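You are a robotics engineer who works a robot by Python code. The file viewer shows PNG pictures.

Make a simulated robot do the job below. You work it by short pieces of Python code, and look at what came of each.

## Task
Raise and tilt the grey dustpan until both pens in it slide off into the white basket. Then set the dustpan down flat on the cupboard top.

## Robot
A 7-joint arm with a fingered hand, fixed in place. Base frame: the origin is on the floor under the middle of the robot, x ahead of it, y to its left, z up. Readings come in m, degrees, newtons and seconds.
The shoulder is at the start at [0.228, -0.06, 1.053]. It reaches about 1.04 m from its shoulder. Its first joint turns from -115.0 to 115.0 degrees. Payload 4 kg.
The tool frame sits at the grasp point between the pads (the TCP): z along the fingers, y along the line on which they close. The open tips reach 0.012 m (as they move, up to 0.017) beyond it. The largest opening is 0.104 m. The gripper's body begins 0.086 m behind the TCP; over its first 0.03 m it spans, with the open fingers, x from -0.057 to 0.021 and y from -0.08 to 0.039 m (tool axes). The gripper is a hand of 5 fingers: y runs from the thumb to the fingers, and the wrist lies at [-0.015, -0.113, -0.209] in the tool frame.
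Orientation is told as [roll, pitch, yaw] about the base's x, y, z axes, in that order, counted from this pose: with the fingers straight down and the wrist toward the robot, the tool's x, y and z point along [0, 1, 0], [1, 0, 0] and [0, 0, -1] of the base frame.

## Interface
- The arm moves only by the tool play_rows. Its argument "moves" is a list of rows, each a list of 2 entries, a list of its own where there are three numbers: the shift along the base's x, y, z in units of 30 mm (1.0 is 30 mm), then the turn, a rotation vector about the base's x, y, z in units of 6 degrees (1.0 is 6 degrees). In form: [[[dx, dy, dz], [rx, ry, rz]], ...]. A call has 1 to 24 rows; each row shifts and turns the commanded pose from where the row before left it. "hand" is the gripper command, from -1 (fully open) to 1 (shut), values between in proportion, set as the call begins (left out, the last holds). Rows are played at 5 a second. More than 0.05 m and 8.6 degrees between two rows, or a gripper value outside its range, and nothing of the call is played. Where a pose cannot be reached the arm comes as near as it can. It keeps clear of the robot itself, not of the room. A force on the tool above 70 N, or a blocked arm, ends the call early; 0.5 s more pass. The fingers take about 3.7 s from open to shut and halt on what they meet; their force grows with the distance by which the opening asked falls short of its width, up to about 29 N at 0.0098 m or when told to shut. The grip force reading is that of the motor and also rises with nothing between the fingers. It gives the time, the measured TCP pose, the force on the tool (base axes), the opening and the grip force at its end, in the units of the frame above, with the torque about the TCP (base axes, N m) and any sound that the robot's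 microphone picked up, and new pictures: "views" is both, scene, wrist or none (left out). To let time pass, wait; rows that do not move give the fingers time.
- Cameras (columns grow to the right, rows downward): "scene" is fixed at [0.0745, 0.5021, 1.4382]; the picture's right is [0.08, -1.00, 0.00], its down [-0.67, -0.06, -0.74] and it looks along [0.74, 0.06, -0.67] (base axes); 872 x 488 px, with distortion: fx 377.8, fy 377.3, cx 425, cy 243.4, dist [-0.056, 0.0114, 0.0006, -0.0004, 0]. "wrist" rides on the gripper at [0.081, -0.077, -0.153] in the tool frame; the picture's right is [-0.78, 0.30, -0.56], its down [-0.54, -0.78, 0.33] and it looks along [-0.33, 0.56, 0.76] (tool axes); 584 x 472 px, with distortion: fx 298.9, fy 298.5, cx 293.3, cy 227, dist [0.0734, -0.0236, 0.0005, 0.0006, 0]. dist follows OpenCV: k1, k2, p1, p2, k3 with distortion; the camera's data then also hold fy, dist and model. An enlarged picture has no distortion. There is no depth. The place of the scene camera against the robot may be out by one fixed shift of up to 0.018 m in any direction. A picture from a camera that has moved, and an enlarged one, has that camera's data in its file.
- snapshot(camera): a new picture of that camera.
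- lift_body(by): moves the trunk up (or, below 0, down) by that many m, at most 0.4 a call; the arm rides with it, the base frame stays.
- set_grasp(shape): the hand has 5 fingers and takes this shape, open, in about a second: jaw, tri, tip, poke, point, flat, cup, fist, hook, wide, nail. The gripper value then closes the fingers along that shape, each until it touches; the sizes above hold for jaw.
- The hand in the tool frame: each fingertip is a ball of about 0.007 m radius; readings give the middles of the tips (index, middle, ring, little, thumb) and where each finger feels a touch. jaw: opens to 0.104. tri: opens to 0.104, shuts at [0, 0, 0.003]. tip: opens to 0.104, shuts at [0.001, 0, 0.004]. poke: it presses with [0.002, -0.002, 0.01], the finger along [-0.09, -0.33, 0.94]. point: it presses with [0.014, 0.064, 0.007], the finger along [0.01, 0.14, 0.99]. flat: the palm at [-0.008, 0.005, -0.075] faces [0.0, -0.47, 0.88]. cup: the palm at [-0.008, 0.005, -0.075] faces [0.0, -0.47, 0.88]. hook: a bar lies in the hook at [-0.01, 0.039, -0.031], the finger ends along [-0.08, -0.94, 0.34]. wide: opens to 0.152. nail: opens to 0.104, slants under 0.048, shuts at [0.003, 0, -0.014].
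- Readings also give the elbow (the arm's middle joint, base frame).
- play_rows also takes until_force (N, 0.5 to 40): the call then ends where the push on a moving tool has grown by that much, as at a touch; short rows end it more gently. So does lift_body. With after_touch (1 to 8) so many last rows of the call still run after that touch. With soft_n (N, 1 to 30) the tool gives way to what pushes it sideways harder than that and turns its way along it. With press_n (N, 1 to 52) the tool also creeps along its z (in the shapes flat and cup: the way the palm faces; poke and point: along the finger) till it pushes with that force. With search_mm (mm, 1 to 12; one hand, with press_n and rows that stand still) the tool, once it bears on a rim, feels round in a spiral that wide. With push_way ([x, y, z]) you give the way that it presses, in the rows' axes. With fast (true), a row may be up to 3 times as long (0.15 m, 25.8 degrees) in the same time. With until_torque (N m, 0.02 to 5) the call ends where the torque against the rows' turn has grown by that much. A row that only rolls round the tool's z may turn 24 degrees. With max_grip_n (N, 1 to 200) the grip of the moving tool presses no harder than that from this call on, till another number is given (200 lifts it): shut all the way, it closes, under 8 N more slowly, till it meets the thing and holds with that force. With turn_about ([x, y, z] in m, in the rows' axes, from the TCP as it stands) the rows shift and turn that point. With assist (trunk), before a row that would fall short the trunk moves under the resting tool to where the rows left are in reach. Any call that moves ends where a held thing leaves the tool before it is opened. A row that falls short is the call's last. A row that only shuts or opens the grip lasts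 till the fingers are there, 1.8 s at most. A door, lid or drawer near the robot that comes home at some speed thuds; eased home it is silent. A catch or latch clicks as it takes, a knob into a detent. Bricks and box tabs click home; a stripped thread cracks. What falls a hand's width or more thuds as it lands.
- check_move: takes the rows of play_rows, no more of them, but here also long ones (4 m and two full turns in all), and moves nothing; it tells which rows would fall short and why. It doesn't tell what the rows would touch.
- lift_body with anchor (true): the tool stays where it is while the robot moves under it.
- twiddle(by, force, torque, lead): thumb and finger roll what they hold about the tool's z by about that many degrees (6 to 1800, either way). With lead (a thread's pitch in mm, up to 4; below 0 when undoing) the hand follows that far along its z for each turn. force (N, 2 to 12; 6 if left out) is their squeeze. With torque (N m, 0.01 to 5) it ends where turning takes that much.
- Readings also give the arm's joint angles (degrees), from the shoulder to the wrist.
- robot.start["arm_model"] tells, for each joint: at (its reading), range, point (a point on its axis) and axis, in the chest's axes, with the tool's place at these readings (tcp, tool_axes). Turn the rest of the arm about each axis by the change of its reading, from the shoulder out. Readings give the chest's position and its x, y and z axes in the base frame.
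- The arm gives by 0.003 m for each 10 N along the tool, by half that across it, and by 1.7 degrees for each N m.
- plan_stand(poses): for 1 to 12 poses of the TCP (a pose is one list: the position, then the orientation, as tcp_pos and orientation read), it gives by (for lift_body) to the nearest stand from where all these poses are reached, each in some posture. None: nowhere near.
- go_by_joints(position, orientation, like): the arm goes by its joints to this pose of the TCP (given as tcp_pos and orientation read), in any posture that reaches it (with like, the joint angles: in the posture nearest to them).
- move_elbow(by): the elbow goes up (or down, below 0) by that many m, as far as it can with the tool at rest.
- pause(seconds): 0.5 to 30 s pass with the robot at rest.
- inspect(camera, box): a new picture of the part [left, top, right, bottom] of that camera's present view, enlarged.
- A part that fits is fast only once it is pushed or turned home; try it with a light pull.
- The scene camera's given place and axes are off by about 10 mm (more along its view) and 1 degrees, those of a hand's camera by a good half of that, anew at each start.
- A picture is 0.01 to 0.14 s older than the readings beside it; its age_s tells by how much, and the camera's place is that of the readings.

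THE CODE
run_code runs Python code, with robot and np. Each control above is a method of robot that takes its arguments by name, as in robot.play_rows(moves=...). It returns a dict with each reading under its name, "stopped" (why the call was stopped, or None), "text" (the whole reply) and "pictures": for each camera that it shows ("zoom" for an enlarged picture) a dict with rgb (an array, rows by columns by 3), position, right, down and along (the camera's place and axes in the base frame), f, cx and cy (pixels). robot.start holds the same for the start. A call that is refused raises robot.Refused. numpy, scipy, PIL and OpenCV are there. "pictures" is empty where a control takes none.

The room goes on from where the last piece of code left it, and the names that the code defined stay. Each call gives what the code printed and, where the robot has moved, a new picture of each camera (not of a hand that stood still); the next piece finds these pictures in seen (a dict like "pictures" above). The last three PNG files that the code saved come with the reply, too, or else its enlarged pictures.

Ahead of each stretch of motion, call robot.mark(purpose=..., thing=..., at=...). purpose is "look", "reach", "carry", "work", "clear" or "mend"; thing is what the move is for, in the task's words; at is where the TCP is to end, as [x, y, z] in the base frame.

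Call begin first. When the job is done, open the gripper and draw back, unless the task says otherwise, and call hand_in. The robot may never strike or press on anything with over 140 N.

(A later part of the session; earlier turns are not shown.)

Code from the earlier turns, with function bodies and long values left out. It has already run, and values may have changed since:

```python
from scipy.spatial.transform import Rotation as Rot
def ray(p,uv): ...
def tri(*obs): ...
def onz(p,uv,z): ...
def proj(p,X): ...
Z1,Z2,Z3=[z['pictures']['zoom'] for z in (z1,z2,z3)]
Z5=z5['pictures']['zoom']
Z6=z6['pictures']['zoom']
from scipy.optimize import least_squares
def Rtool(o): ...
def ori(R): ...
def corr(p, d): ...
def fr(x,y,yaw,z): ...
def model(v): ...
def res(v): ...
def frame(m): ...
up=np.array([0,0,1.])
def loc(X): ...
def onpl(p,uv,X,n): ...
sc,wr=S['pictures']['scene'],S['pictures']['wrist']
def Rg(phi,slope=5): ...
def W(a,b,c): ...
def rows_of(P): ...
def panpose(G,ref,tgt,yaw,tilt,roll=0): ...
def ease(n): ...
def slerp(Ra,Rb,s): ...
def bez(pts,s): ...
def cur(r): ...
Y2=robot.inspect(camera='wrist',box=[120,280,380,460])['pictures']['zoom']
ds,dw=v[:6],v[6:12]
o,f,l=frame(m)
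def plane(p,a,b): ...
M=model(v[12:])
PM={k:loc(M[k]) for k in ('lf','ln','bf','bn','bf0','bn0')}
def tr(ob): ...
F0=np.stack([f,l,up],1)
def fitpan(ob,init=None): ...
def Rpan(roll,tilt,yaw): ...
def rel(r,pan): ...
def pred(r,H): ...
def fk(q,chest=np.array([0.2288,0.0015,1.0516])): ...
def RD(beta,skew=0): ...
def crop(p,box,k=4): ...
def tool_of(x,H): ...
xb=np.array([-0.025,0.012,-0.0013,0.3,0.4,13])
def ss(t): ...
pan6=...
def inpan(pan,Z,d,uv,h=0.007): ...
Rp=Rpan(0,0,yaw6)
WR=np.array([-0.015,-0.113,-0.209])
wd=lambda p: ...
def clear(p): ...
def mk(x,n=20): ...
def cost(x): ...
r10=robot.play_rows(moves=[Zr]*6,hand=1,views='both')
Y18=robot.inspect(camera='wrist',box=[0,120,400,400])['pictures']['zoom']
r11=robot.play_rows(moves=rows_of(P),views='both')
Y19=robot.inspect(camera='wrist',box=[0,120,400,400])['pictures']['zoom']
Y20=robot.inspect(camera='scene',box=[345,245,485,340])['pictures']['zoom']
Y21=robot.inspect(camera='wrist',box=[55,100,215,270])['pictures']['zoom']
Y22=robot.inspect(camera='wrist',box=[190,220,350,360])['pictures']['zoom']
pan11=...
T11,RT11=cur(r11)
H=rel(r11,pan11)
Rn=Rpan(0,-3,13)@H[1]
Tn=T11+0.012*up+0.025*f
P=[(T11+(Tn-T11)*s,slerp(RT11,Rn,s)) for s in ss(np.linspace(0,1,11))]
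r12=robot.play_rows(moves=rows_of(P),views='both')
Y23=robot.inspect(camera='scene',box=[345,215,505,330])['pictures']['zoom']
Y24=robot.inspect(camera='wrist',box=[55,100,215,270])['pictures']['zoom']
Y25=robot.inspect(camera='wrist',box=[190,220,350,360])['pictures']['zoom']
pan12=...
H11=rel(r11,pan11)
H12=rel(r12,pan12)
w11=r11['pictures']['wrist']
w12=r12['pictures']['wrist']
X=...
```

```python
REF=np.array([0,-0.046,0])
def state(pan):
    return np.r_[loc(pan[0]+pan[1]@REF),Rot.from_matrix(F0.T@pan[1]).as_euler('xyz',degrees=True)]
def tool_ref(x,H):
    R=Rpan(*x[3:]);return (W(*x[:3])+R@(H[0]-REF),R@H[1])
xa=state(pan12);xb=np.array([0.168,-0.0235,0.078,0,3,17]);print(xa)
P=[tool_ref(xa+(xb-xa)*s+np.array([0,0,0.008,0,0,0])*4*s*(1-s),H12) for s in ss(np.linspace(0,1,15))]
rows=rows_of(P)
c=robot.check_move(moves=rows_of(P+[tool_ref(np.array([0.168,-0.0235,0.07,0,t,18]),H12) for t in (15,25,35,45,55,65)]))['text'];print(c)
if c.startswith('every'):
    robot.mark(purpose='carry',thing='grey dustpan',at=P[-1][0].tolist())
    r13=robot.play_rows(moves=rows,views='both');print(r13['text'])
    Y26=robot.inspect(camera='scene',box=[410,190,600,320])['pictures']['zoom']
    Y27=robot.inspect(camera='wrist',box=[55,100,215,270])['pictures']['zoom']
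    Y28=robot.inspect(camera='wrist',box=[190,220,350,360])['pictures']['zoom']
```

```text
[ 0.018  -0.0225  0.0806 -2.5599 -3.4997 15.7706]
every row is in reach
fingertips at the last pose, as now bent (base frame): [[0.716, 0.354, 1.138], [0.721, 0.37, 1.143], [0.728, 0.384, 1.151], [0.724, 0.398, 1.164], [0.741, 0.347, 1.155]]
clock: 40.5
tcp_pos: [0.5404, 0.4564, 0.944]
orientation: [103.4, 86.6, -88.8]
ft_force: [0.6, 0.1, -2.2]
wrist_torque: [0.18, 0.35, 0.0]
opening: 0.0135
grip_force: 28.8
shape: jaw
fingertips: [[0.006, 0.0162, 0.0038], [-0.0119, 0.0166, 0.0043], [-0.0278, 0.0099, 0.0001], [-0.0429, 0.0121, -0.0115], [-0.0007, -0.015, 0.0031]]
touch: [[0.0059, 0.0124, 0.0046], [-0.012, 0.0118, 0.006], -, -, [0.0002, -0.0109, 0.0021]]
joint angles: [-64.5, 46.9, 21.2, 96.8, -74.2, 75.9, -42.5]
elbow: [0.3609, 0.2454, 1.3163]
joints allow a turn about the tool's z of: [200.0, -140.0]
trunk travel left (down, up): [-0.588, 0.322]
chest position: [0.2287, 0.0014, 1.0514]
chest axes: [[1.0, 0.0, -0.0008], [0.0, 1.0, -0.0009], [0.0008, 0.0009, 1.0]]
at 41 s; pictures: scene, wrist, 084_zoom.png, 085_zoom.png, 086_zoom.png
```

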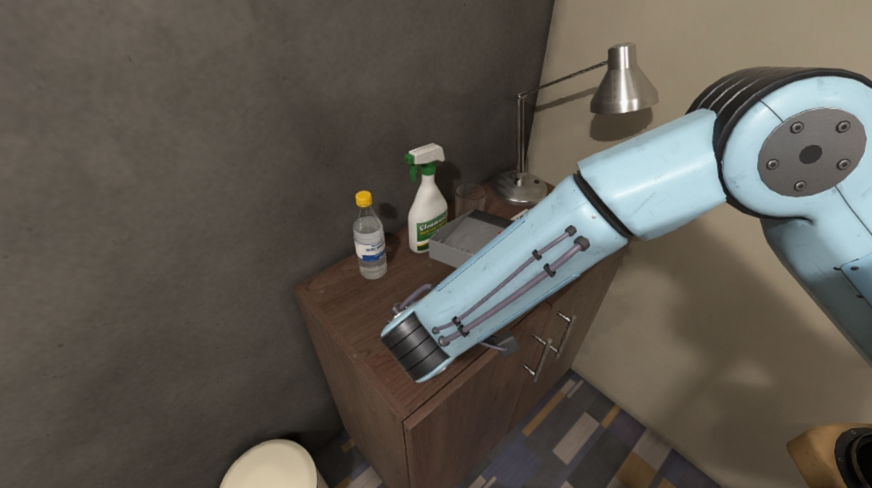

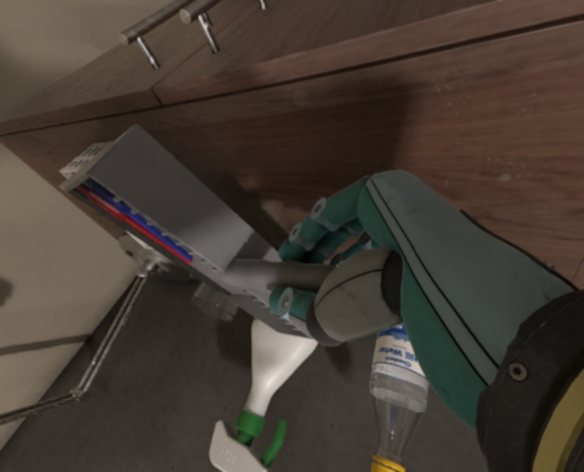

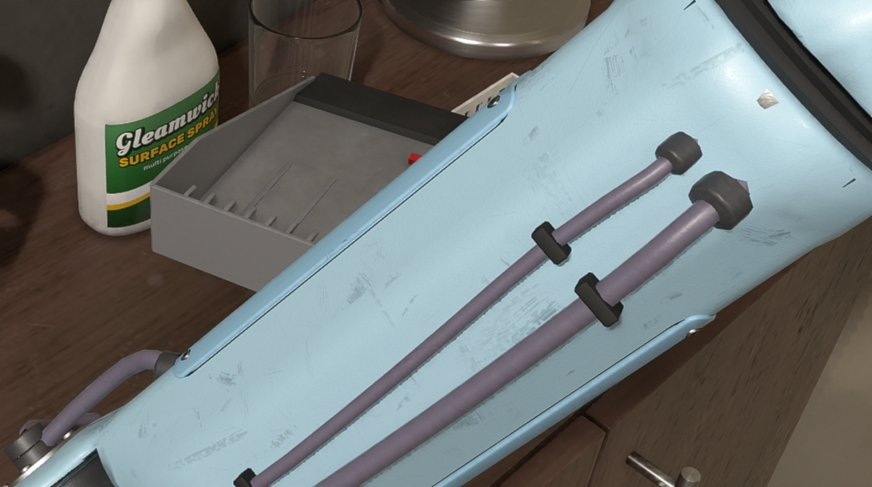

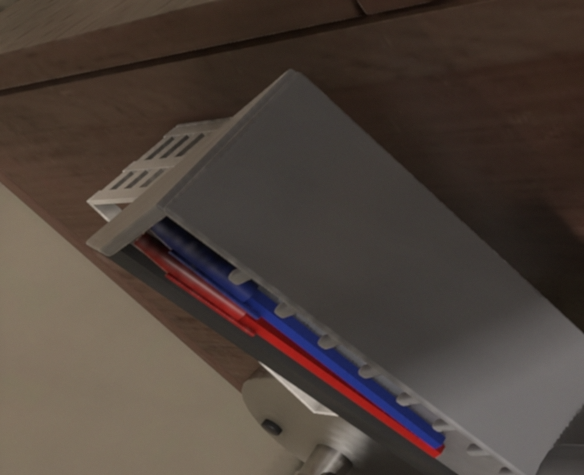

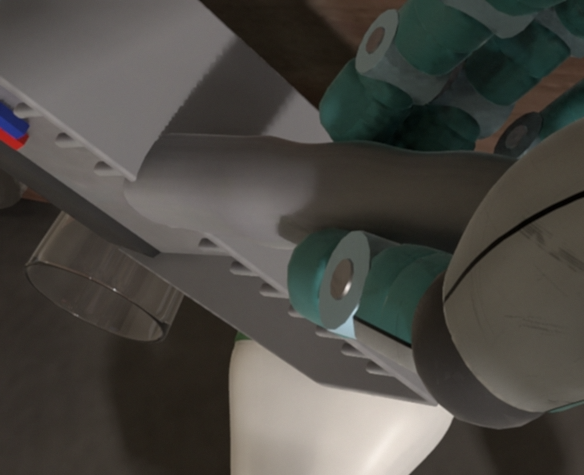

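```python
ini=np.array([0.15,0.02,0.07,0,3,17])
pan13=fitpan([('s',Y26,'lf',(323,72)),('s',Y26,'bf',(151,183)),('s',Y26,'bf0',(153,251)),('s',Y26,'lfi',(292,100)),('s',Y26,'rib2',(334,177)),('w',Y27,'bn0',(293,68)),('w',Y27,'bn',(159,206)),('w',Y27,'ln',(85,243)),('w',Y28,'root',(132,180)),('w',Y28,'bf',(440,405))],ini)
for k in PM:print(k,loc(pan13[0]+pan13[1]@PM[k]))
H13=rel(r13,pan13);print(state(pan13))
print('rel rot in tool',Rot.from_matrix(H13[1].T@H12[1]).as_rotvec(degrees=True),H13[0])
print(inpan(pan13,Y26,ds,(411,158)))
for k in ('C','B','C0'):print(k,proj(corr(Y27,dw),M[k]))
for r,pan in ((r10,pan6),(r11,pan11),(r12,pan12),(r13,pan13)):
    T,R=cur(r);print('pan axes in tool',(R.T@pan[1]).T.round(3).tolist())
    for n,t,c in zip('imrlt',r['fingertips'],r['touch']):
        def hp(x):
            q=pan[1].T@(T+R@np.array(x,float)-pan[0]);q[2]-=0.049-(q[0]+0.275)*0.093;return q
        if c is not None:print(n,'tip',hp(t),'touch',hp(c))
```

```text
pan lip (f,l,up), roll,tilt,yaw [ 0.1595  0.0167  0.0832 -2.7935  1.7541 16.0614] sd [0.0008 0.0009 0.001  0.2137 0.2299 0.1864] res [ 0.1  0.1 -2.   1.2 -1.6 -0.3  1.  -1.1 -1.1  1.8  0.4  0.  -0.  -0.2
 -0.4  0.7 -2.1  0.3 -3.4 -0.9]
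lf [0.126  0.1327 0.0783]
ln [ 0.1931 -0.0992  0.0901]
bf [-0.0804  0.0775  0.1325]
bn [-0.0123 -0.1576  0.1445]
bf0 [-0.0812  0.0748  0.0838]
bn0 [-0.0131 -0.1603  0.0958]
hole [-0.1547 -0.0713  0.1555]
root [-0.0444 -0.0498  0.1406]
lfi [0.084  0.1203 0.0846]
rib1 [0.0497 0.0167 0.0892]
rib2 [0.0414 0.0459 0.0865]
[ 0.1723 -0.0274  0.0855 -2.7935  1.7541 16.0614]
rel rot in tool [ 0.4596  1.1224 -3.2763] [-0.2903 -0.0075  0.0569]
[-0.0661  0.0268  0.007 ]
C [[ 77.237  200.4627]]
B [[305.8829 411.9463]]
C0 [[166.9417 125.575 ]]
pan axes in tool [[0.287, -0.117, 0.951], [-0.957, -0.003, 0.289], [-0.031, -0.993, -0.113]]
i tip [-0.2832 -0.0104 -0.0104] touch [-0.2837 -0.0106 -0.0053]
m tip [-0.2895  0.0072 -0.0091] touch [-0.2887  0.0064 -0.0065]
t tip [-0.2839 -0.0048  0.0211] touch [-0.284  -0.0048  0.0158]
pan axes in tool [[0.31, 0.09, 0.946], [-0.944, -0.089, 0.318], [0.112, -0.992, 0.057]]
i tip [-0.2809 -0.0097 -0.0098] touch [-0.2807 -0.0108 -0.0061]
m tip [-0.2871  0.0062 -0.0112] touch [-0.2864  0.0066 -0.0065]
t tip [-0.285  -0.004   0.0205] touch [-0.2852 -0.0057  0.0159]
pan axes in tool [[0.265, 0.084, 0.96], [-0.961, -0.055, 0.27], [0.076, -0.995, 0.066]]
i tip [-0.2824 -0.0106 -0.0091] touch [-0.2823 -0.0113 -0.0052]
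m tip [-0.2878  0.0056 -0.0098] touch [-0.2865  0.0058 -0.0054]
t tip [-0.2864 -0.005   0.0206] touch [-0.2874 -0.0044  0.0175]
pan axes in tool [[0.288, 0.06, 0.956], [-0.957, -0.003, 0.289], [0.02, -0.998, 0.057]]
i tip [-0.2839 -0.0122 -0.0087] touch [-0.2834 -0.0119 -0.0049]
m tip [-0.2886  0.0051 -0.0099] touch [-0.2873  0.0057 -0.0049]
t tip [-0.2884 -0.0059  0.0218] touch [-0.2889 -0.0071  0.0176]
at 41 s; pictures: none, as the robot has not moved
```

```python
xa=state(pan13);xb=np.array([0.168,-0.0235,0.074,0.7,18,17.5])
P=[]
for t in np.linspace(0,1,17):
    x=xa+(xb-xa)*ss(t/0.45);x[4]=xa[4]+(xb[4]-xa[4])*(0.5*t+0.5*ss(t));P.append(tool_ref(x,H13))
robot.mark(purpose='work',thing='grey dustpan',at=P[-1][0].tolist())
r14=robot.play_rows(moves=rows_of(P),views='both');print(r14['text'])
Y29=robot.inspect(camera='scene',box=[410,170,600,300])['pictures']['zoom']
Y30=robot.inspect(camera='wrist',box=[45,100,215,280])['pictures']['zoom']
Y31=robot.inspect(camera='wrist',box=[190,220,350,360])['pictures']['zoom']
```

```text
clock: 44.1
tcp_pos: [0.5598, 0.4379, 1.0125]
orientation: [-19.0, 75.6, 150.0]
ft_force: [0.0, -0.8, -3.0]
wrist_torque: [0.16, 0.3, 0.02]
opening: 0.0134
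grip_force: 28.7
shape: jaw
fingertips: [[0.006, 0.0162, 0.0038], [-0.0119, 0.0166, 0.0043], [-0.0278, 0.0099, 0.0001], [-0.0429, 0.0121, -0.0115], [-0.0007, -0.015, 0.0031]]
touch: [[0.0062, 0.0124, 0.0037], [-0.0114, 0.0114, 0.0042], -, -, [-0.0005, -0.0094, 0.0025]]
joint angles: [-53.2, 33.5, 27.6, 101.2, -64.8, 63.4, -51.3]
elbow: [0.3744, 0.1607, 1.388]
joints allow a turn about the tool's z of: [190.0, -140.0]
trunk travel left (down, up): [-0.588, 0.322]
chest position: [0.2287, 0.0012, 1.0514]
chest axes: [[1.0, 0.0, -0.0009], [0.0, 1.0, -0.0007], [0.0009, 0.0007, 1.0]]
at 44 s; pictures: scene, wrist, 089_zoom.png, 090_zoom.png, 091_zoom.png
```

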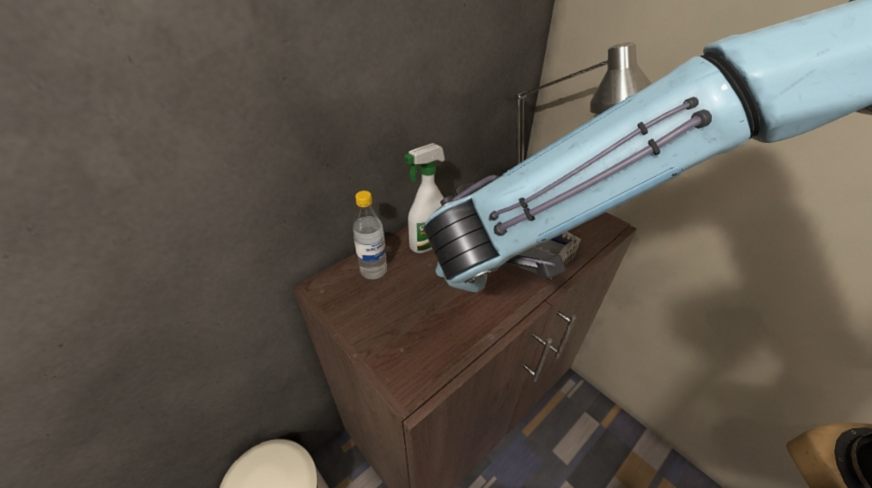

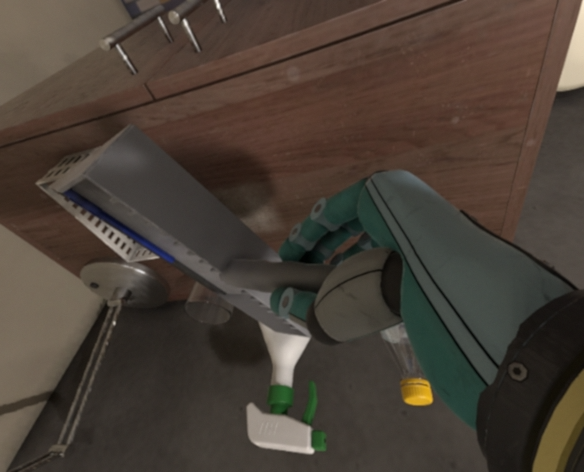

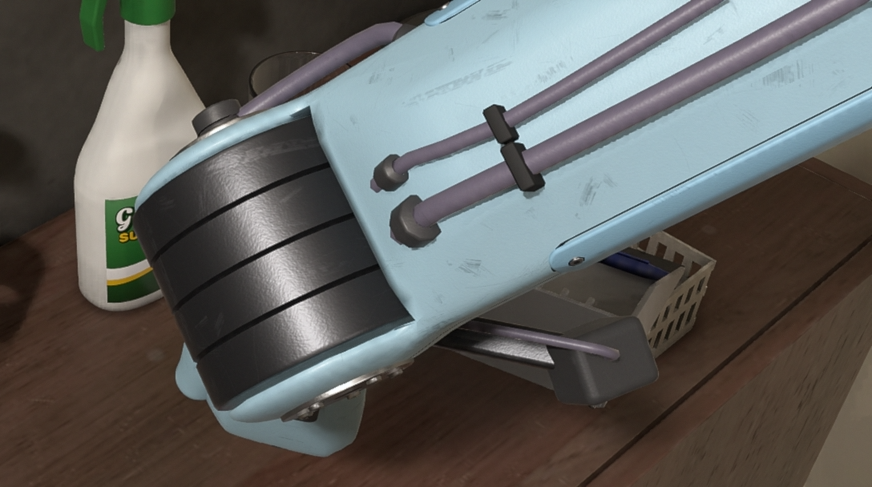

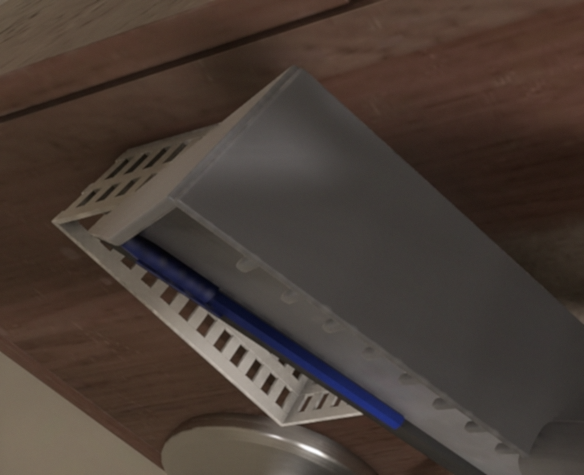

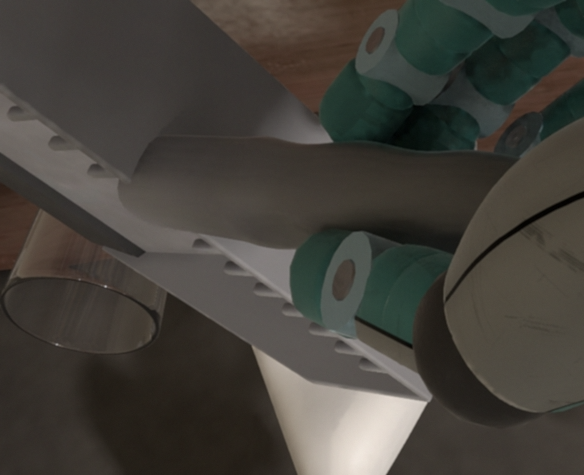

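```python
pp=pred(r14,H13);print(state(pp))
for k,Z in (('bn0',Y30),('bn',Y30),('ln',Y30),('root',Y31),('bf',Y31)):print(k,proj(corr(Z,dw),pp[0]+pp[1]@PM[k]))
print('ln scene',proj(corr(Y29,ds),pp[0]+pp[1]@PM['ln']),'C',proj(corr(Y29,ds),M['C']))
# change of the pan in the hand, as a turn about the grip, from the wrist pictures
prs=[('bn0',Y27,(293,68),Y30,(296,67)),('bn',Y27,(159,206),Y30,(171,198)),('ln',Y27,(85,243),Y30,(88,231)),('root',Y28,(132,180),Y31,(128,183)),('bf',Y28,(440,405),Y31,(432,401))]
T14,RT14=cur(r14)
def rs(x):
    D=Rot.from_rotvec(x).as_matrix();out=[]
    for k,Za,a,Zb,b in prs:
        e0=(proj(corr(Za,dw),pan13[0]+pan13[1]@PM[k])[0]-a)/Za['f']
        e1=(proj(corr(Zb,dw),T14+D@(pp[0]+pp[1]@PM[k]-T14))[0]-b)/Zb['f'];out+=list((e1-e0)*800)
    return out
s=least_squares(rs,np.zeros(3));D=Rot.from_rotvec(s.x).as_matrix();pan14=(T14+D@(pp[0]-T14),D@pp[1]);print(s.fun.round(1),state(pan14))
print('ln scene',proj(corr(Y29,ds),pan14[0]+pan14[1]@PM['ln']))
print('ln tri',loc(tri((corr(Y29,ds),(688,265)),(corr(Y30,dw),(88,231)))[0]),'blue cap',loc(tri((corr(Y29,ds),(666,275)),(corr(Y30,dw),(128,243)))[0]))
for k in ('lf','ln'):print(k,loc(pan14[0]+pan14[1]@PM[k]))
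for uv in [(128,243),(402,421)]:
    q=inpan(pan14,Y30,dw,uv,0.008);print(q,loc(pan14[0]+pan14[1]@q))
```

```text
[ 0.1686 -0.0251  0.0742  0.7254 17.8562 17.5033]
bn0 [[311.3432  61.7478]]
bn [[183.6571 190.694 ]]
ln [[110.4122 230.5964]]
root [[128.9063 178.9059]]
bf [[430.5956 400.2959]]
ln scene [[670.2052 277.8046]] C [[716.6469 260.8789]]
[ 0.6 -3.7 -0.2 -1.4 -1.4  2.5  1.6 -1.1  3.7  0.1] [ 0.1728 -0.0291  0.0808 -0.3539 16.5404 16.619 ]
ln scene [[682.818  268.9155]]
ln tri [ 0.2447 -0.0836  0.0441] blue cap [ 0.2076 -0.0841  0.0603]
lf [0.125  0.1308 0.0808]
ln [ 0.1946 -0.1007  0.0822]
[-0.0461 -0.1108  0.008 ] [ 0.1513 -0.1032  0.102 ]
[-0.0553  0.0208  0.008 ] [0.1049 0.0203 0.1039]
at 44 s; pictures: none, as the robot has not moved
```

```python
H14=rel(r14,pan14);xa=state(pan14);xb=np.array([0.168,-0.0205,0.072,0.3,31,18])
P=[]
for t in np.linspace(0,1,17):
    x=xa+(xb-xa)*ss(t/0.3);x[4]=xa[4]+(xb[4]-xa[4])*ss((t-0.1)/0.9);P.append(tool_ref(x,H14))
robot.mark(purpose='work',thing='grey dustpan',at=P[-1][0].tolist())
r15=robot.play_rows(moves=rows_of(P),views='both');print(r15['text'])
Y32=robot.inspect(camera='scene',box=[450,175,620,295])['pictures']['zoom']
Y33=robot.inspect(camera='wrist',box=[25,100,225,300])['pictures']['zoom']
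```

```text
clock: 48.0
tcp_pos: [0.5976, 0.423, 1.0647]
orientation: [-19.0, 61.1, 151.0]
ft_force: [0.2, -0.1, -2.5]
wrist_torque: [0.11, 0.25, 0.01]
opening: 0.0137
grip_force: 29.0
shape: jaw
fingertips: [[0.007, 0.0149, 0.0037], [-0.0093, 0.016, 0.004], [-0.0278, 0.0099, 0.0001], [-0.0429, 0.0121, -0.0115], [-0.0007, -0.015, 0.0031]]
touch: [[0.0073, 0.0121, 0.004], [-0.0099, 0.0128, 0.0042], -, -, [0.0002, -0.01, 0.0024]]
joint angles: [-38.9, 26.9, 34.5, 97.9, -48.5, 56.2, -70.0]
elbow: [0.3892, 0.0999, 1.4159]
joints allow a turn about the tool's z of: [40.0, -130.0]
trunk travel left (down, up): [-0.588, 0.322]
chest position: [0.2302, 0.001, 1.0521]
chest axes: [[1.0, 0.0, -0.0009], [0.0, 1.0, -0.0006], [0.0009, 0.0006, 1.0]]
at 48 s; pictures: scene, wrist, 094_zoom.png, 095_zoom.png
```

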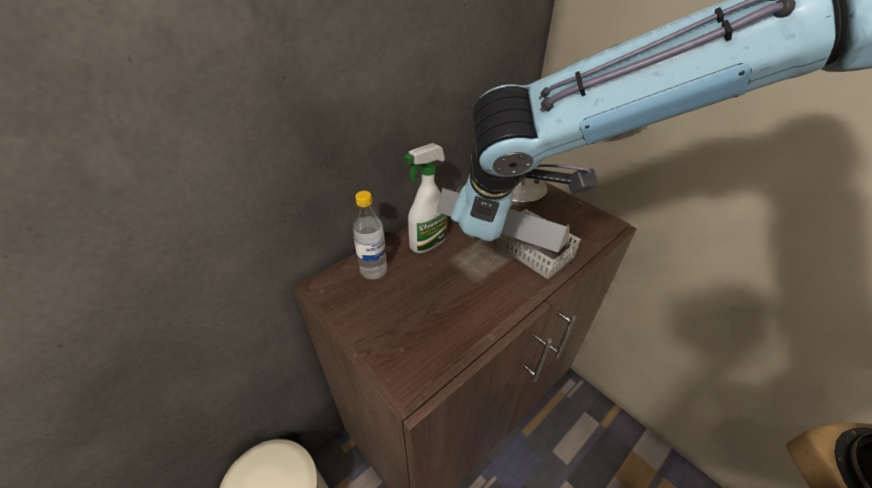

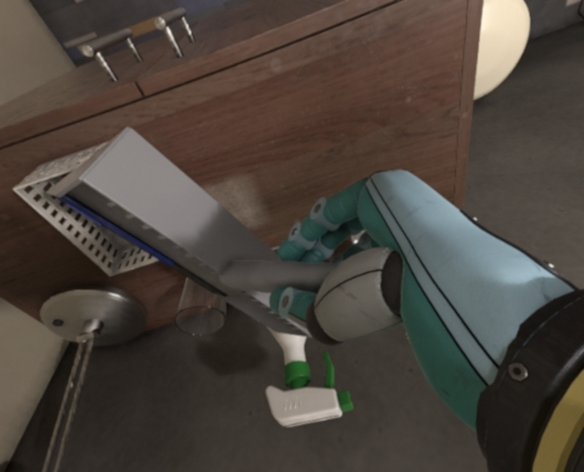

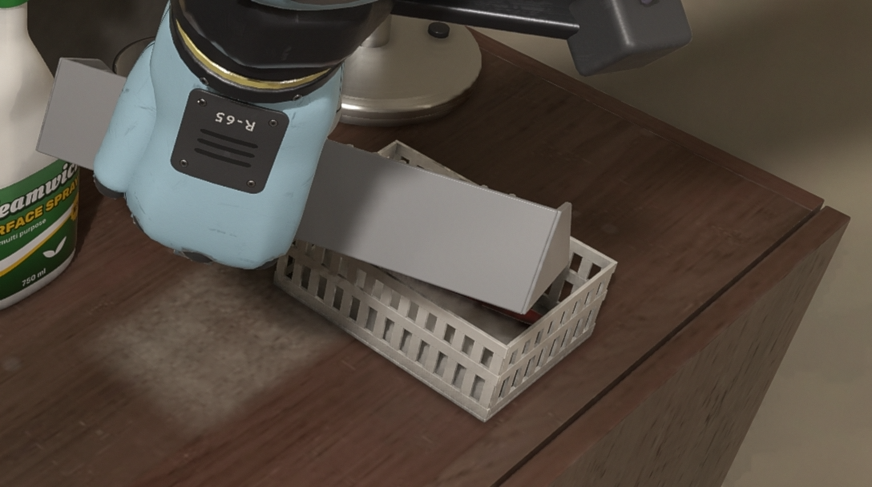

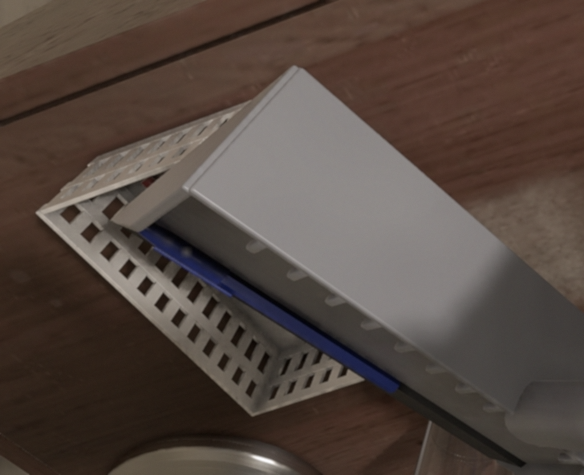

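```python
pp=pred(r15,H14);print(state(pp))
pan15=fitpan([('s',Y32,'bn0',(525,315)),('s',Y32,'bn',(560,210)),('s',Y32,'bf',(60,57)),('s',Y32,'bf0',(36,150)),('w',Y33,'bn0',(296,65)),('w',Y33,'bn',(185,190)),('w',Y33,'ln',(112,219)),('w',Y33,'root',(511,413))],np.array([0.15,0.02,0.07,0,30,17]))
print(state(pan15))
for k in PM:print(k,loc(pan15[0]+pan15[1]@PM[k]))
for uv in [(143,232),(396,389)]:
    for h in (0.005,0.008):
        q=inpan(pan15,Y33,dw,uv,h);print(q,loc(pan15[0]+pan15[1]@q))
print(proj(corr(Y33,dw),M['C']),proj(corr(Y33,dw),M['B']),proj(corr(Y32,ds),M['C']),proj(corr(Y32,ds),M['D0']))
```

```text
[ 0.1683 -0.0201  0.0715  0.0669 31.0353 17.79  ]
pan lip (f,l,up), roll,tilt,yaw [ 0.153   0.0189  0.079  -0.6896 31.9606 17.6706] sd [0.0014 0.0014 0.0016 0.3025 0.4666 0.4006] res [-3.5  1.9 -1.4  1.  -1.4 -0.4 -2.7  0.9 -2.5 -1.1 -5.6  0.1 -2.7 -1.6
 -2.7  3.7]
[ 0.1673 -0.0248  0.0795 -0.6896 31.9606 17.6706]
lf [0.1161 0.134  0.0786]
ln [ 0.191  -0.0958  0.0811]
bf [-0.0344  0.0884  0.233 ]
bn [ 0.0415 -0.1446  0.2355]
bf0 [-0.0588  0.08    0.1916]
bn0 [ 0.017  -0.153   0.1941]
hole [-0.0811 -0.0556  0.3057]
root [ 0.0068 -0.0376  0.2362]
lfi [0.0832 0.123  0.1061]
rib1 [0.0604 0.0211 0.1382]
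rib2 [0.0505 0.0499 0.1368]
[-0.0244 -0.1053  0.005 ] [ 0.1684 -0.0867  0.0973]
[-0.0349 -0.1061  0.008 ] [ 0.1617 -0.0896  0.1054]
[-0.0345  0.0321  0.005 ] [0.1177 0.0414 0.1012]
[-0.0447  0.0276  0.008 ] [0.1124 0.035  0.1092]
[[ 22.2928 217.5748]] [[241.0076 420.155 ]] [[617.8034 262.5096]] [[484.1784 421.7802]]
at 48 s; pictures: none, as the robot has not moved
```

```python
PM['wn']=loc(tri((corr(Z5,ds),(733,279)),(corr(Z6,dw),(475,357)),(corr(Y2,dw),(527,399)))[0]);print(PM['wn'])
gap=tri((corr(Z1,ds),(771,215)),(corr(Z3,dw),(330,357)))[0];btn=tri((corr(Z2,ds),(362,46)),(corr(Z3,dw),(510,122)))[0]
def fit2(ob,fixed,init):
    def rs(x):
        R=Rpan(*x[3:6]);t=W(*x[:3]);d={'s':ds,'w':dw+x[6:]}
        return np.concatenate([(proj(corr(Z,d[c]),t+R@PM[k])[0]-uv)/(1.5 if c=='s' else 3) for c,Z,k,uv in ob]+[(proj(corr(Z,d['w']),X)[0]-uv)/s for Z,X,uv,s in fixed]+[x[6:9]/0.005,x[9:]/0.017])
    s=least_squares(rs,np.r_[init,np.zeros(6)]);x=s.x;print(x,s.fun.round(1))
    return W(*x[:3]),Rpan(*x[3:6])
w15=r15['pictures']['wrist']
pan15=fit2([('s',Y32,'bn0',(525,315)),('s',Y32,'bn',(560,210)),('s',Y32,'bf',(60,57)),('s',Y32,'bf0',(36,150)),('w',Y33,'bn0',(296,65)),('w',Y33,'bn',(185,190)),('w',Y33,'wn',(112,219)),('w',Y33,'root',(511,413)),('w',w15,'bf',(309,336))],
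 [(Y33,M['C'],(36,212),2),(Y33,M['B'],(250,416),2),(Y33,M['C0'],(99,157),3),(w15,gap,(141,95),1.5),(w15,btn,(58,323),1.5)],np.array([0.15,0.02,0.07,0,30,17]))
print(state(pan15))
for k in ('lf','ln','wn'):print(k,loc(pan15[0]+pan15[1]@PM[k]))
```

```text
[-0.0102 -0.1215  0.0018]
[ 0.1596  0.0242  0.0808 -0.2683 30.5293 18.7279 -0.006   0.0025 -0.0047
 -0.0042  0.0046  0.0038] [-1.1 -0.2  0.5 -0.3  0.4 -0.1 -0.1  0.9  0.3 -0.3 -0.2 -0.6  0.1  0.3
 -0.6  1.   0.7 -0.1  0.1  0.3  0.5 -1.1 -1.4  0.4  0.7  0.9  0.2 -0.3
 -1.2  0.5 -0.9 -0.2  0.3  0.2]
[ 0.1745 -0.0193  0.081  -0.2683 30.5293 18.7279]
lf [0.1211 0.1388 0.0811]
ln [ 0.1992 -0.09    0.0821]
wn [ 0.1914 -0.0933  0.088 ]
at 48 s; pictures: none, as the robot has not moved
```

```python
H15=rel(r15,pan15);xa=state(pan15);xb=np.array([0.171,-0.0195,0.073,0,46,18.7])
P=[]
for t in np.linspace(0,1,14):
    x=xa+(xb-xa)*ss(t/0.5);x[4]=xa[4]+(xb[4]-xa[4])*ss(t);P.append(tool_ref(x,H15))
rows=rows_of(P);c=robot.check_move(moves=rows)['text'];print(c)
print('camera',loc(P[-1][0]+P[-1][1]@np.array([0.081,-0.077,-0.153])),'wrist',loc(P[-1][0]+P[-1][1]@WR))
if c.startswith('every'):
    robot.mark(purpose='work',thing='grey dustpan',at=P[-1][0].tolist())
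    r16=robot.play_rows(moves=rows,views='both');print(r16['text'])
    Y34=robot.inspect(camera='scene',box=[450,165,620,285])['pictures']['zoom']
    Y35=robot.inspect(camera='wrist',box=[0,100,230,310])['pictures']['zoom']
```

```text
every row is in reach
fingertips at the last pose, as now bent (base frame): [[0.639, 0.398, 1.095], [0.643, 0.414, 1.099], [0.648, 0.429, 1.11], [0.642, 0.444, 1.12], [0.659, 0.394, 1.119]]
camera [ 0.005  -0.1609  0.4542] wrist [-0.049  -0.1002  0.5381]
clock: 50.8
tcp_pos: [0.6475, 0.3986, 1.11]
orientation: [-18.0, 45.7, 151.8]
ft_force: [-0.5, -0.6, -2.9]
wrist_torque: [0.08, 0.21, 0.0]
opening: 0.0137
grip_force: 29.5
shape: jaw
fingertips: [[0.007, 0.0149, 0.0037], [-0.0093, 0.016, 0.004], [-0.0278, 0.0099, 0.0001], [-0.0429, 0.0121, -0.0115], [0.0008, -0.0149, 0.0029]]
touch: [[0.0067, 0.0116, 0.0044], [-0.0103, 0.0124, 0.0039], -, -, [0.0018, -0.0101, 0.0028]]
joint angles: [-22.8, 26.2, 42.4, 89.9, -28.8, 57.9, -91.0]
elbow: [0.4183, 0.0506, 1.4204]
joints allow a turn about the tool's z of: [50.0, -120.0]
trunk travel left (down, up): [-0.588, 0.322]
chest position: [0.2303, 0.0009, 1.0521]
chest axes: [[1.0, 0.0, -0.001], [0.0, 1.0, -0.0005], [0.001, 0.0005, 1.0]]
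at 51 s; pictures: scene, wrist, 099_zoom.png, 100_zoom.png
```

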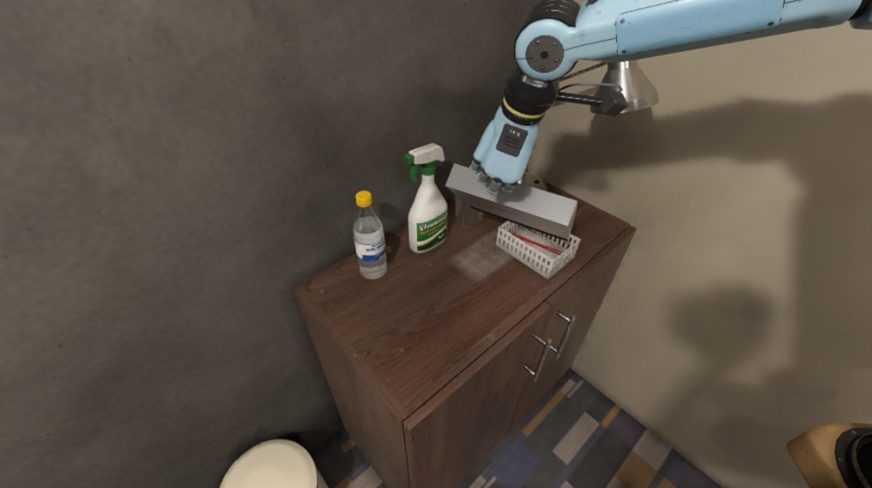

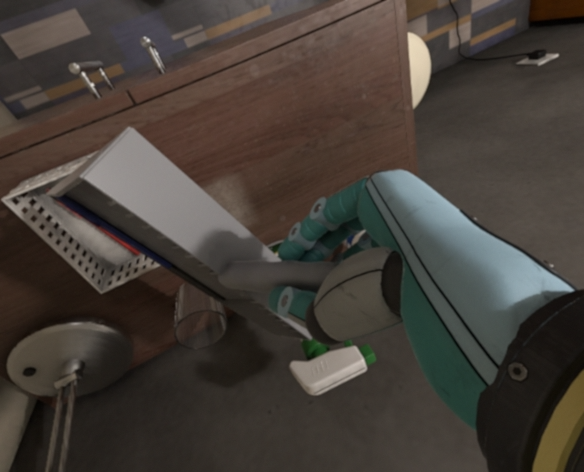

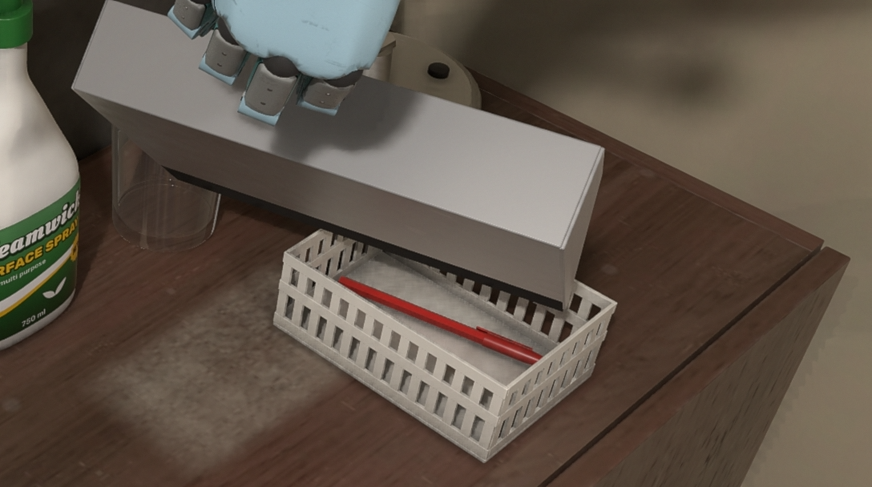

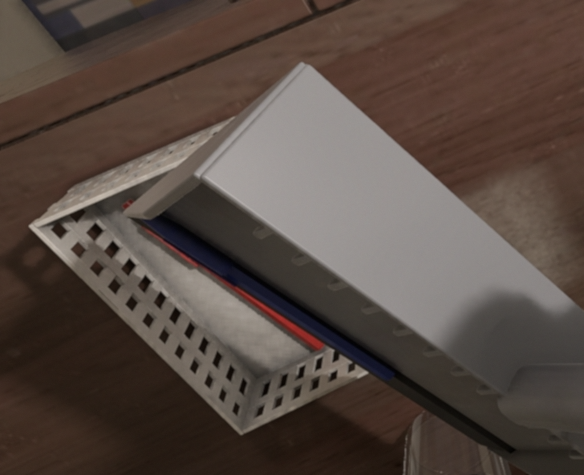

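```python
w16=r16['pictures']['wrist']
pan16=fit2([('s',Y34,'bn0',(564,250)),('s',Y34,'bn',(605,148)),('s',Y34,'ln',(562,312)),('s',Y34,'bf0',(71,88)),('w',Y35,'bn0',(303,61)),('w',Y35,'bn',(196,176)),('w',Y35,'wn',(124,213)),('w',Y35,'root',(502,396))],
 [(Y35,M['C'],(28,227),2),(Y35,M['B'],(241,435),2),(w16,gap,(133,104),1.5),(w16,btn,(29,371),1.5)],np.array([0.15,0.02,0.07,0,45,17]))
H16=rel(r16,pan16);xa=state(pan16);print(xa);xb=np.array([0.174,-0.0195,0.072,0,60,18.7])
def path_ref(pan,H,xb,n,quick=0.5):
    pa=pan[0]+pan[1]@REF;pb=W(*xb[:3]);Rb=Rpan(*xb[3:]);P=[]
    for t in np.linspace(0,1,n+1):
        R=slerp(pan[1],Rb,ss(t));P.append((pa+(pb-pa)*ss(t/quick)+R@(H[0]-REF),R@H[1]))
    return P
P=path_ref(pan16,H16,xb,12)
rows=rows_of(P);c=robot.check_move(moves=rows)['text'];print(c)
print('camera',loc(P[-1][0]+P[-1][1]@np.array([0.081,-0.077,-0.153])),'wrist',loc(P[-1][0]+P[-1][1]@WR))
if c.startswith('every') and np.linalg.norm(xa[:3]-xb[:3])<0.015:
    robot.mark(purpose='work',thing='grey dustpan',at=P[-1][0].tolist())
    r17=robot.play_rows(moves=rows,views='both');print(r17['text'])
    Y36=robot.inspect(camera='scene',box=[440,140,640,285])['pictures']['zoom']
    Y37=robot.inspect(camera='wrist',box=[0,100,230,320])['pictures']['zoom']
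```

```text
[ 0.1593  0.0253  0.0749  1.3891 45.535  19.256  -0.007   0.0013 -0.0046
 -0.0092  0.0061  0.0044] [-0.5  0.5  0.  -0.6  0.5 -0.8  0.5  0.5  0.2 -0.1 -0.5 -0.2  1.6 -0.7
 -0.2  0.6 -0.2  0.4 -0.9 -0.5 -0.2  0.   0.7  0.5 -1.4  0.3 -0.9 -0.5
  0.4  0.3]
[ 0.1737 -0.0183  0.0741  1.3891 45.535  19.256 ]
every row is in reach
fingertips at the last pose, as now bent (base frame): [[0.694, 0.371, 1.129], [0.699, 0.387, 1.134], [0.707, 0.401, 1.144], [0.703, 0.415, 1.157], [0.719, 0.365, 1.148]]
camera [ 0.1012 -0.1244  0.4928] wrist [ 0.0664 -0.0558  0.5807]
clock: 53.6
tcp_pos: [0.7062, 0.3719, 1.1417]
orientation: [-16.8, 31.2, 152.8]
ft_force: [0.6, -0.6, -2.9]
wrist_torque: [0.06, 0.06, 0.0]
opening: 0.0137
grip_force: 29.0
shape: jaw
fingertips: [[0.007, 0.0149, 0.0037], [-0.0104, 0.0167, 0.004], [-0.0278, 0.0099, 0.0001], [-0.0429, 0.0121, -0.0115], [0.0015, -0.0141, 0.0033]]
touch: [[0.0069, 0.0117, 0.0036], [-0.0102, 0.0126, 0.0045], -, -, [0.0012, -0.0103, 0.0013]]
joint angles: [-10.9, 32.7, 49.6, 76.6, -16.5, 68.8, -105.0]
elbow: [0.47, 0.0156, 1.3947]
joints allow a turn about the tool's z of: [80.0, -100.0]
trunk travel left (down, up): [-0.588, 0.322]
chest position: [0.2304, 0.0008, 1.0518]
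chest axes: [[1.0, 0.0, -0.0011], [0.0, 1.0, -0.0004], [0.0011, 0.0004, 1.0]]
heard: thud
at 54 s; pictures: scene, wrist, 104_zoom.png, 105_zoom.png
```

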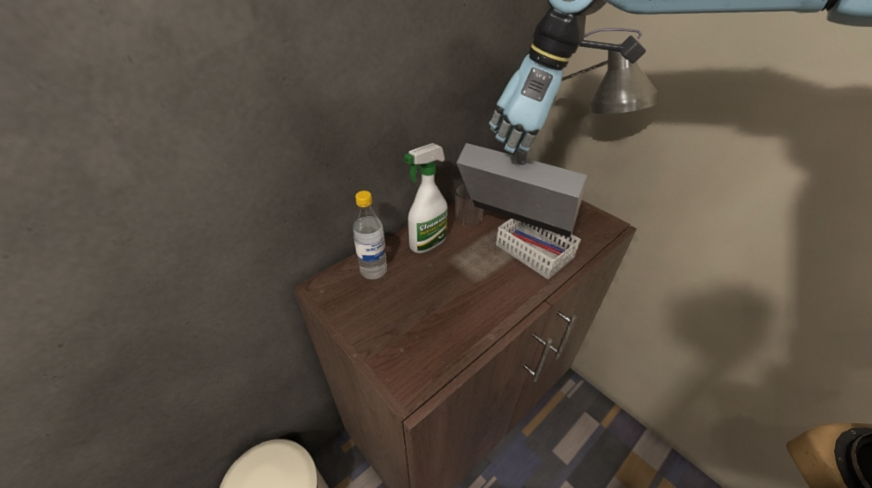

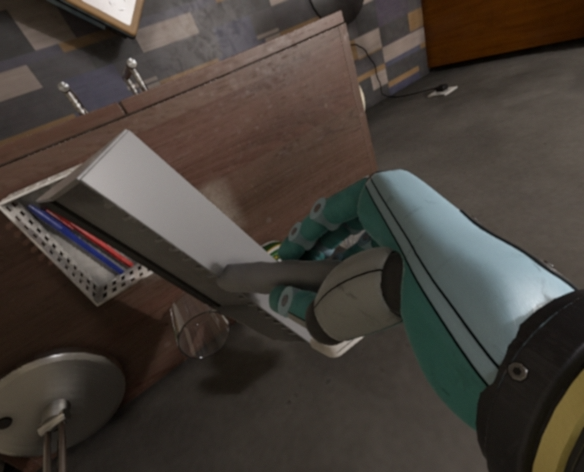

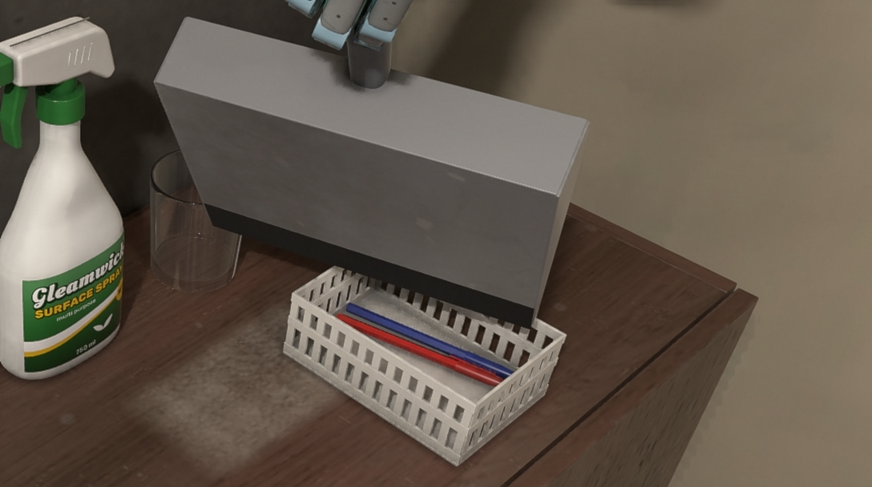

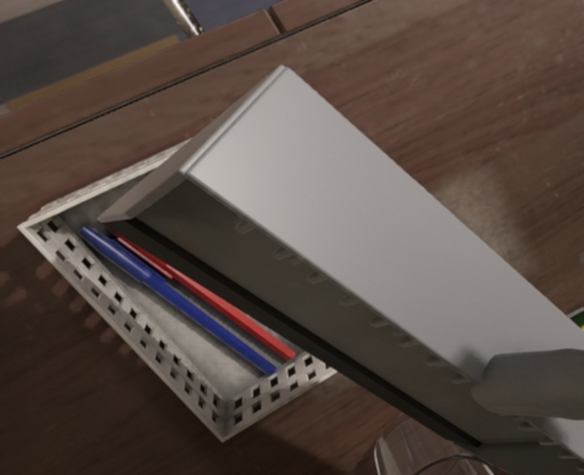

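```python
pan17=pred(r17,H16)
xa=np.r_[loc(pan17[0]),Rot.from_matrix(F0.T@pan17[1]).as_euler('xyz',degrees=True)];print(xa)
P=[]
for t in np.linspace(0,1,25):
    s=ss(t)
    p=bez([xa[:3],[0.14,0.0,0.11],[-0.03,-0.005,0.085],[-0.03,0.014,0.03]],s)
    R=slerp(pan17[1],Rpan(0,-1,10),s)
    P.append((W(*p)+R@H16[0],R@H16[1]))
    print(loc(W(*p)+R@PM['lf']),loc(W(*p)+R@PM['ln']),loc(W(*p)+R@PM['bf']),round(wd(P[-1]),3))
rows=rows_of(P);print(max(np.linalg.norm(r[0]) for r in rows)*.03);c=robot.check_move(moves=rows)['text'];print(c)
```

```text
[ 0.1581  0.0249  0.0718  0.4758 60.0548 18.7705]
[0.1209 0.1399 0.0728] [ 0.197  -0.0895  0.0718] [0.058  0.1199 0.2831] 0.679
[0.1207 0.1396 0.0733] [ 0.1967 -0.0899  0.0724] [0.0567 0.1193 0.2833] 0.678
[0.1199 0.1385 0.0748] [ 0.1955 -0.091   0.0742] [0.0527 0.1176 0.2837] 0.675
[0.1184 0.137  0.077 ] [ 0.1932 -0.0928  0.0768] [0.0461 0.1151 0.2841] 0.671
[0.1156 0.135  0.0796] [ 0.1895 -0.0951  0.08  ] [0.0366 0.1118 0.2841] 0.665
[0.1112 0.1328 0.0824] [ 0.1839 -0.0977  0.0834] [0.0241 0.108  0.2834] 0.658
[0.1049 0.1304 0.085 ] [ 0.1761 -0.1005  0.0867] [0.0085 0.1039 0.2815] 0.652
[0.0964 0.1281 0.0872] [ 0.166  -0.1034  0.0895] [-0.01    0.0997  0.2781] 0.645
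[0.0858 0.1258 0.0886] [ 0.1536 -0.1062  0.0915] [-0.0313  0.0957  0.2729] 0.641
[0.0732 0.1238 0.0892] [ 0.139  -0.1087  0.0926] [-0.0548  0.092   0.2658] 0.638
[0.059  0.1222 0.0887] [ 0.1228 -0.1109  0.0926] [-0.0798  0.0888  0.2566] 0.638
[0.0438 0.121  0.0872] [ 0.1054 -0.1127  0.0913] [-0.1058  0.0862  0.2453] 0.641
[0.0281 0.1203 0.0846] [ 0.0874 -0.114   0.0889] [-0.1316  0.0843  0.2321] 0.648
[0.0126 0.12   0.0809] [ 0.0697 -0.1148  0.0852] [-0.1566  0.0831  0.2173] 0.657
[-0.0021  0.1203  0.0764] [ 0.0528 -0.115   0.0806] [-0.1799  0.0828  0.2012] 0.669
[-0.0152  0.1211  0.0712] [ 0.0375 -0.1148  0.075 ] [-0.2007  0.0831  0.1841] 0.683
[-0.0264  0.1222  0.0654] [ 0.0243 -0.1141  0.0688] [-0.2185  0.0842  0.1666] 0.697
[-0.0355  0.1237  0.0593] [ 0.0134 -0.113   0.0623] [-0.2331  0.0857  0.1492] 0.711
[-0.0422  0.1254  0.0533] [ 0.0049 -0.1117  0.0556] [-0.2444  0.0877  0.1324] 0.725
[-0.0468  0.1272  0.0474] [-0.0011 -0.1101  0.0492] [-0.2526  0.0899  0.1168] 0.737
[-0.0495  0.129   0.0421] [-0.0051 -0.1086  0.0433] [-0.2581  0.0921  0.103 ] 0.747
[-0.0507  0.1306  0.0376] [-0.0074 -0.1072  0.0383] [-0.2613  0.0941  0.0914] 0.755
[-0.0511  0.1319  0.034 ] [-0.0085 -0.1061  0.0344] [-0.263   0.0957  0.0826] 0.761
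[-0.0511  0.1327  0.0318] [-0.0089 -0.1053  0.0319] [-0.2638  0.0968  0.077 ] 0.765
[-0.051  0.133  0.031] [-0.009 -0.105  0.031] [-0.264   0.0972  0.075 ] 0.766
0.0344084932191627
every row is in reach
fingertips at the last pose, as now bent (base frame): [[0.423, 0.611, 0.852], [0.428, 0.627, 0.851], [0.43, 0.646, 0.858], [0.423, 0.664, 0.855], [0.423, 0.618, 0.882]]
at 54 s; pictures: scene, wrist
```

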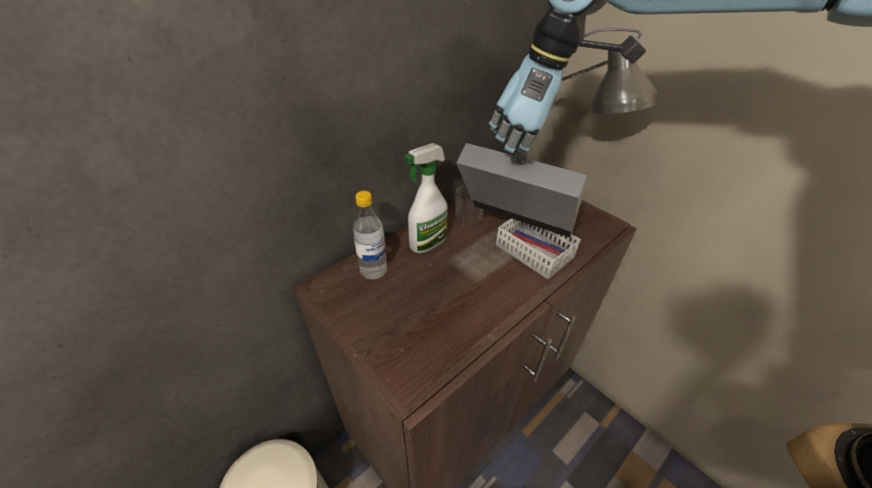

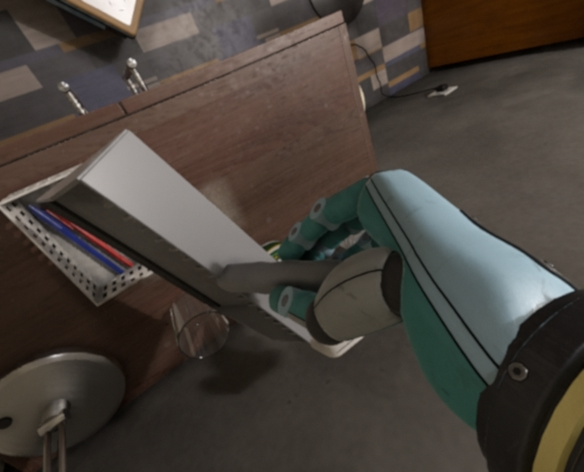

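```python
robot.mark(purpose='carry',thing='grey dustpan',at=(P[-1][0]-0.025*up).tolist())
r18=robot.play_rows(moves=rows,views='both');print(r18['text'])
Y38=robot.inspect(camera='scene',box=[335,240,525,360])['pictures']['zoom']
Y39=robot.inspect(camera='wrist',box=[30,100,230,290])['pictures']['zoom']
Y40=robot.inspect(camera='wrist',box=[190,220,350,360])['pictures']['zoom']
```

```text
clock: 59.0
tcp_pos: [0.4198, 0.6192, 0.8673]
orientation: [168.7, 87.5, -29.8]
ft_force: [-1.0, -0.3, -1.5]
wrist_torque: [0.23, 0.27, 0.04]
opening: 0.0135
grip_force: 29.2
shape: jaw
fingertips: [[0.007, 0.0149, 0.0037], [-0.0099, 0.016, 0.0039], [-0.0278, 0.0099, 0.0001], [-0.0429, 0.0121, -0.0115], [0.0007, -0.0148, 0.0029]]
touch: [[0.007, 0.0134, 0.0046], [-0.0095, 0.0113, 0.0037], -, -, [0.0012, -0.0102, 0.0016]]
joint angles: [-84.2, 74.5, 16.7, 47.4, -65.8, 92.4, -51.0]
elbow: [0.2577, 0.3594, 1.1277]
joints allow a turn about the tool's z of: [160.0, -20.0]
trunk travel left (down, up): [-0.588, 0.322]
chest position: [0.2301, 0.0013, 1.0519]
chest axes: [[1.0, 0.0, -0.0007], [0.0, 1.0, -0.0013], [0.0007, 0.0013, 1.0]]
at 59 s; pictures: scene, wrist, 110_zoom.png, 111_zoom.png, 112_zoom.png
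```

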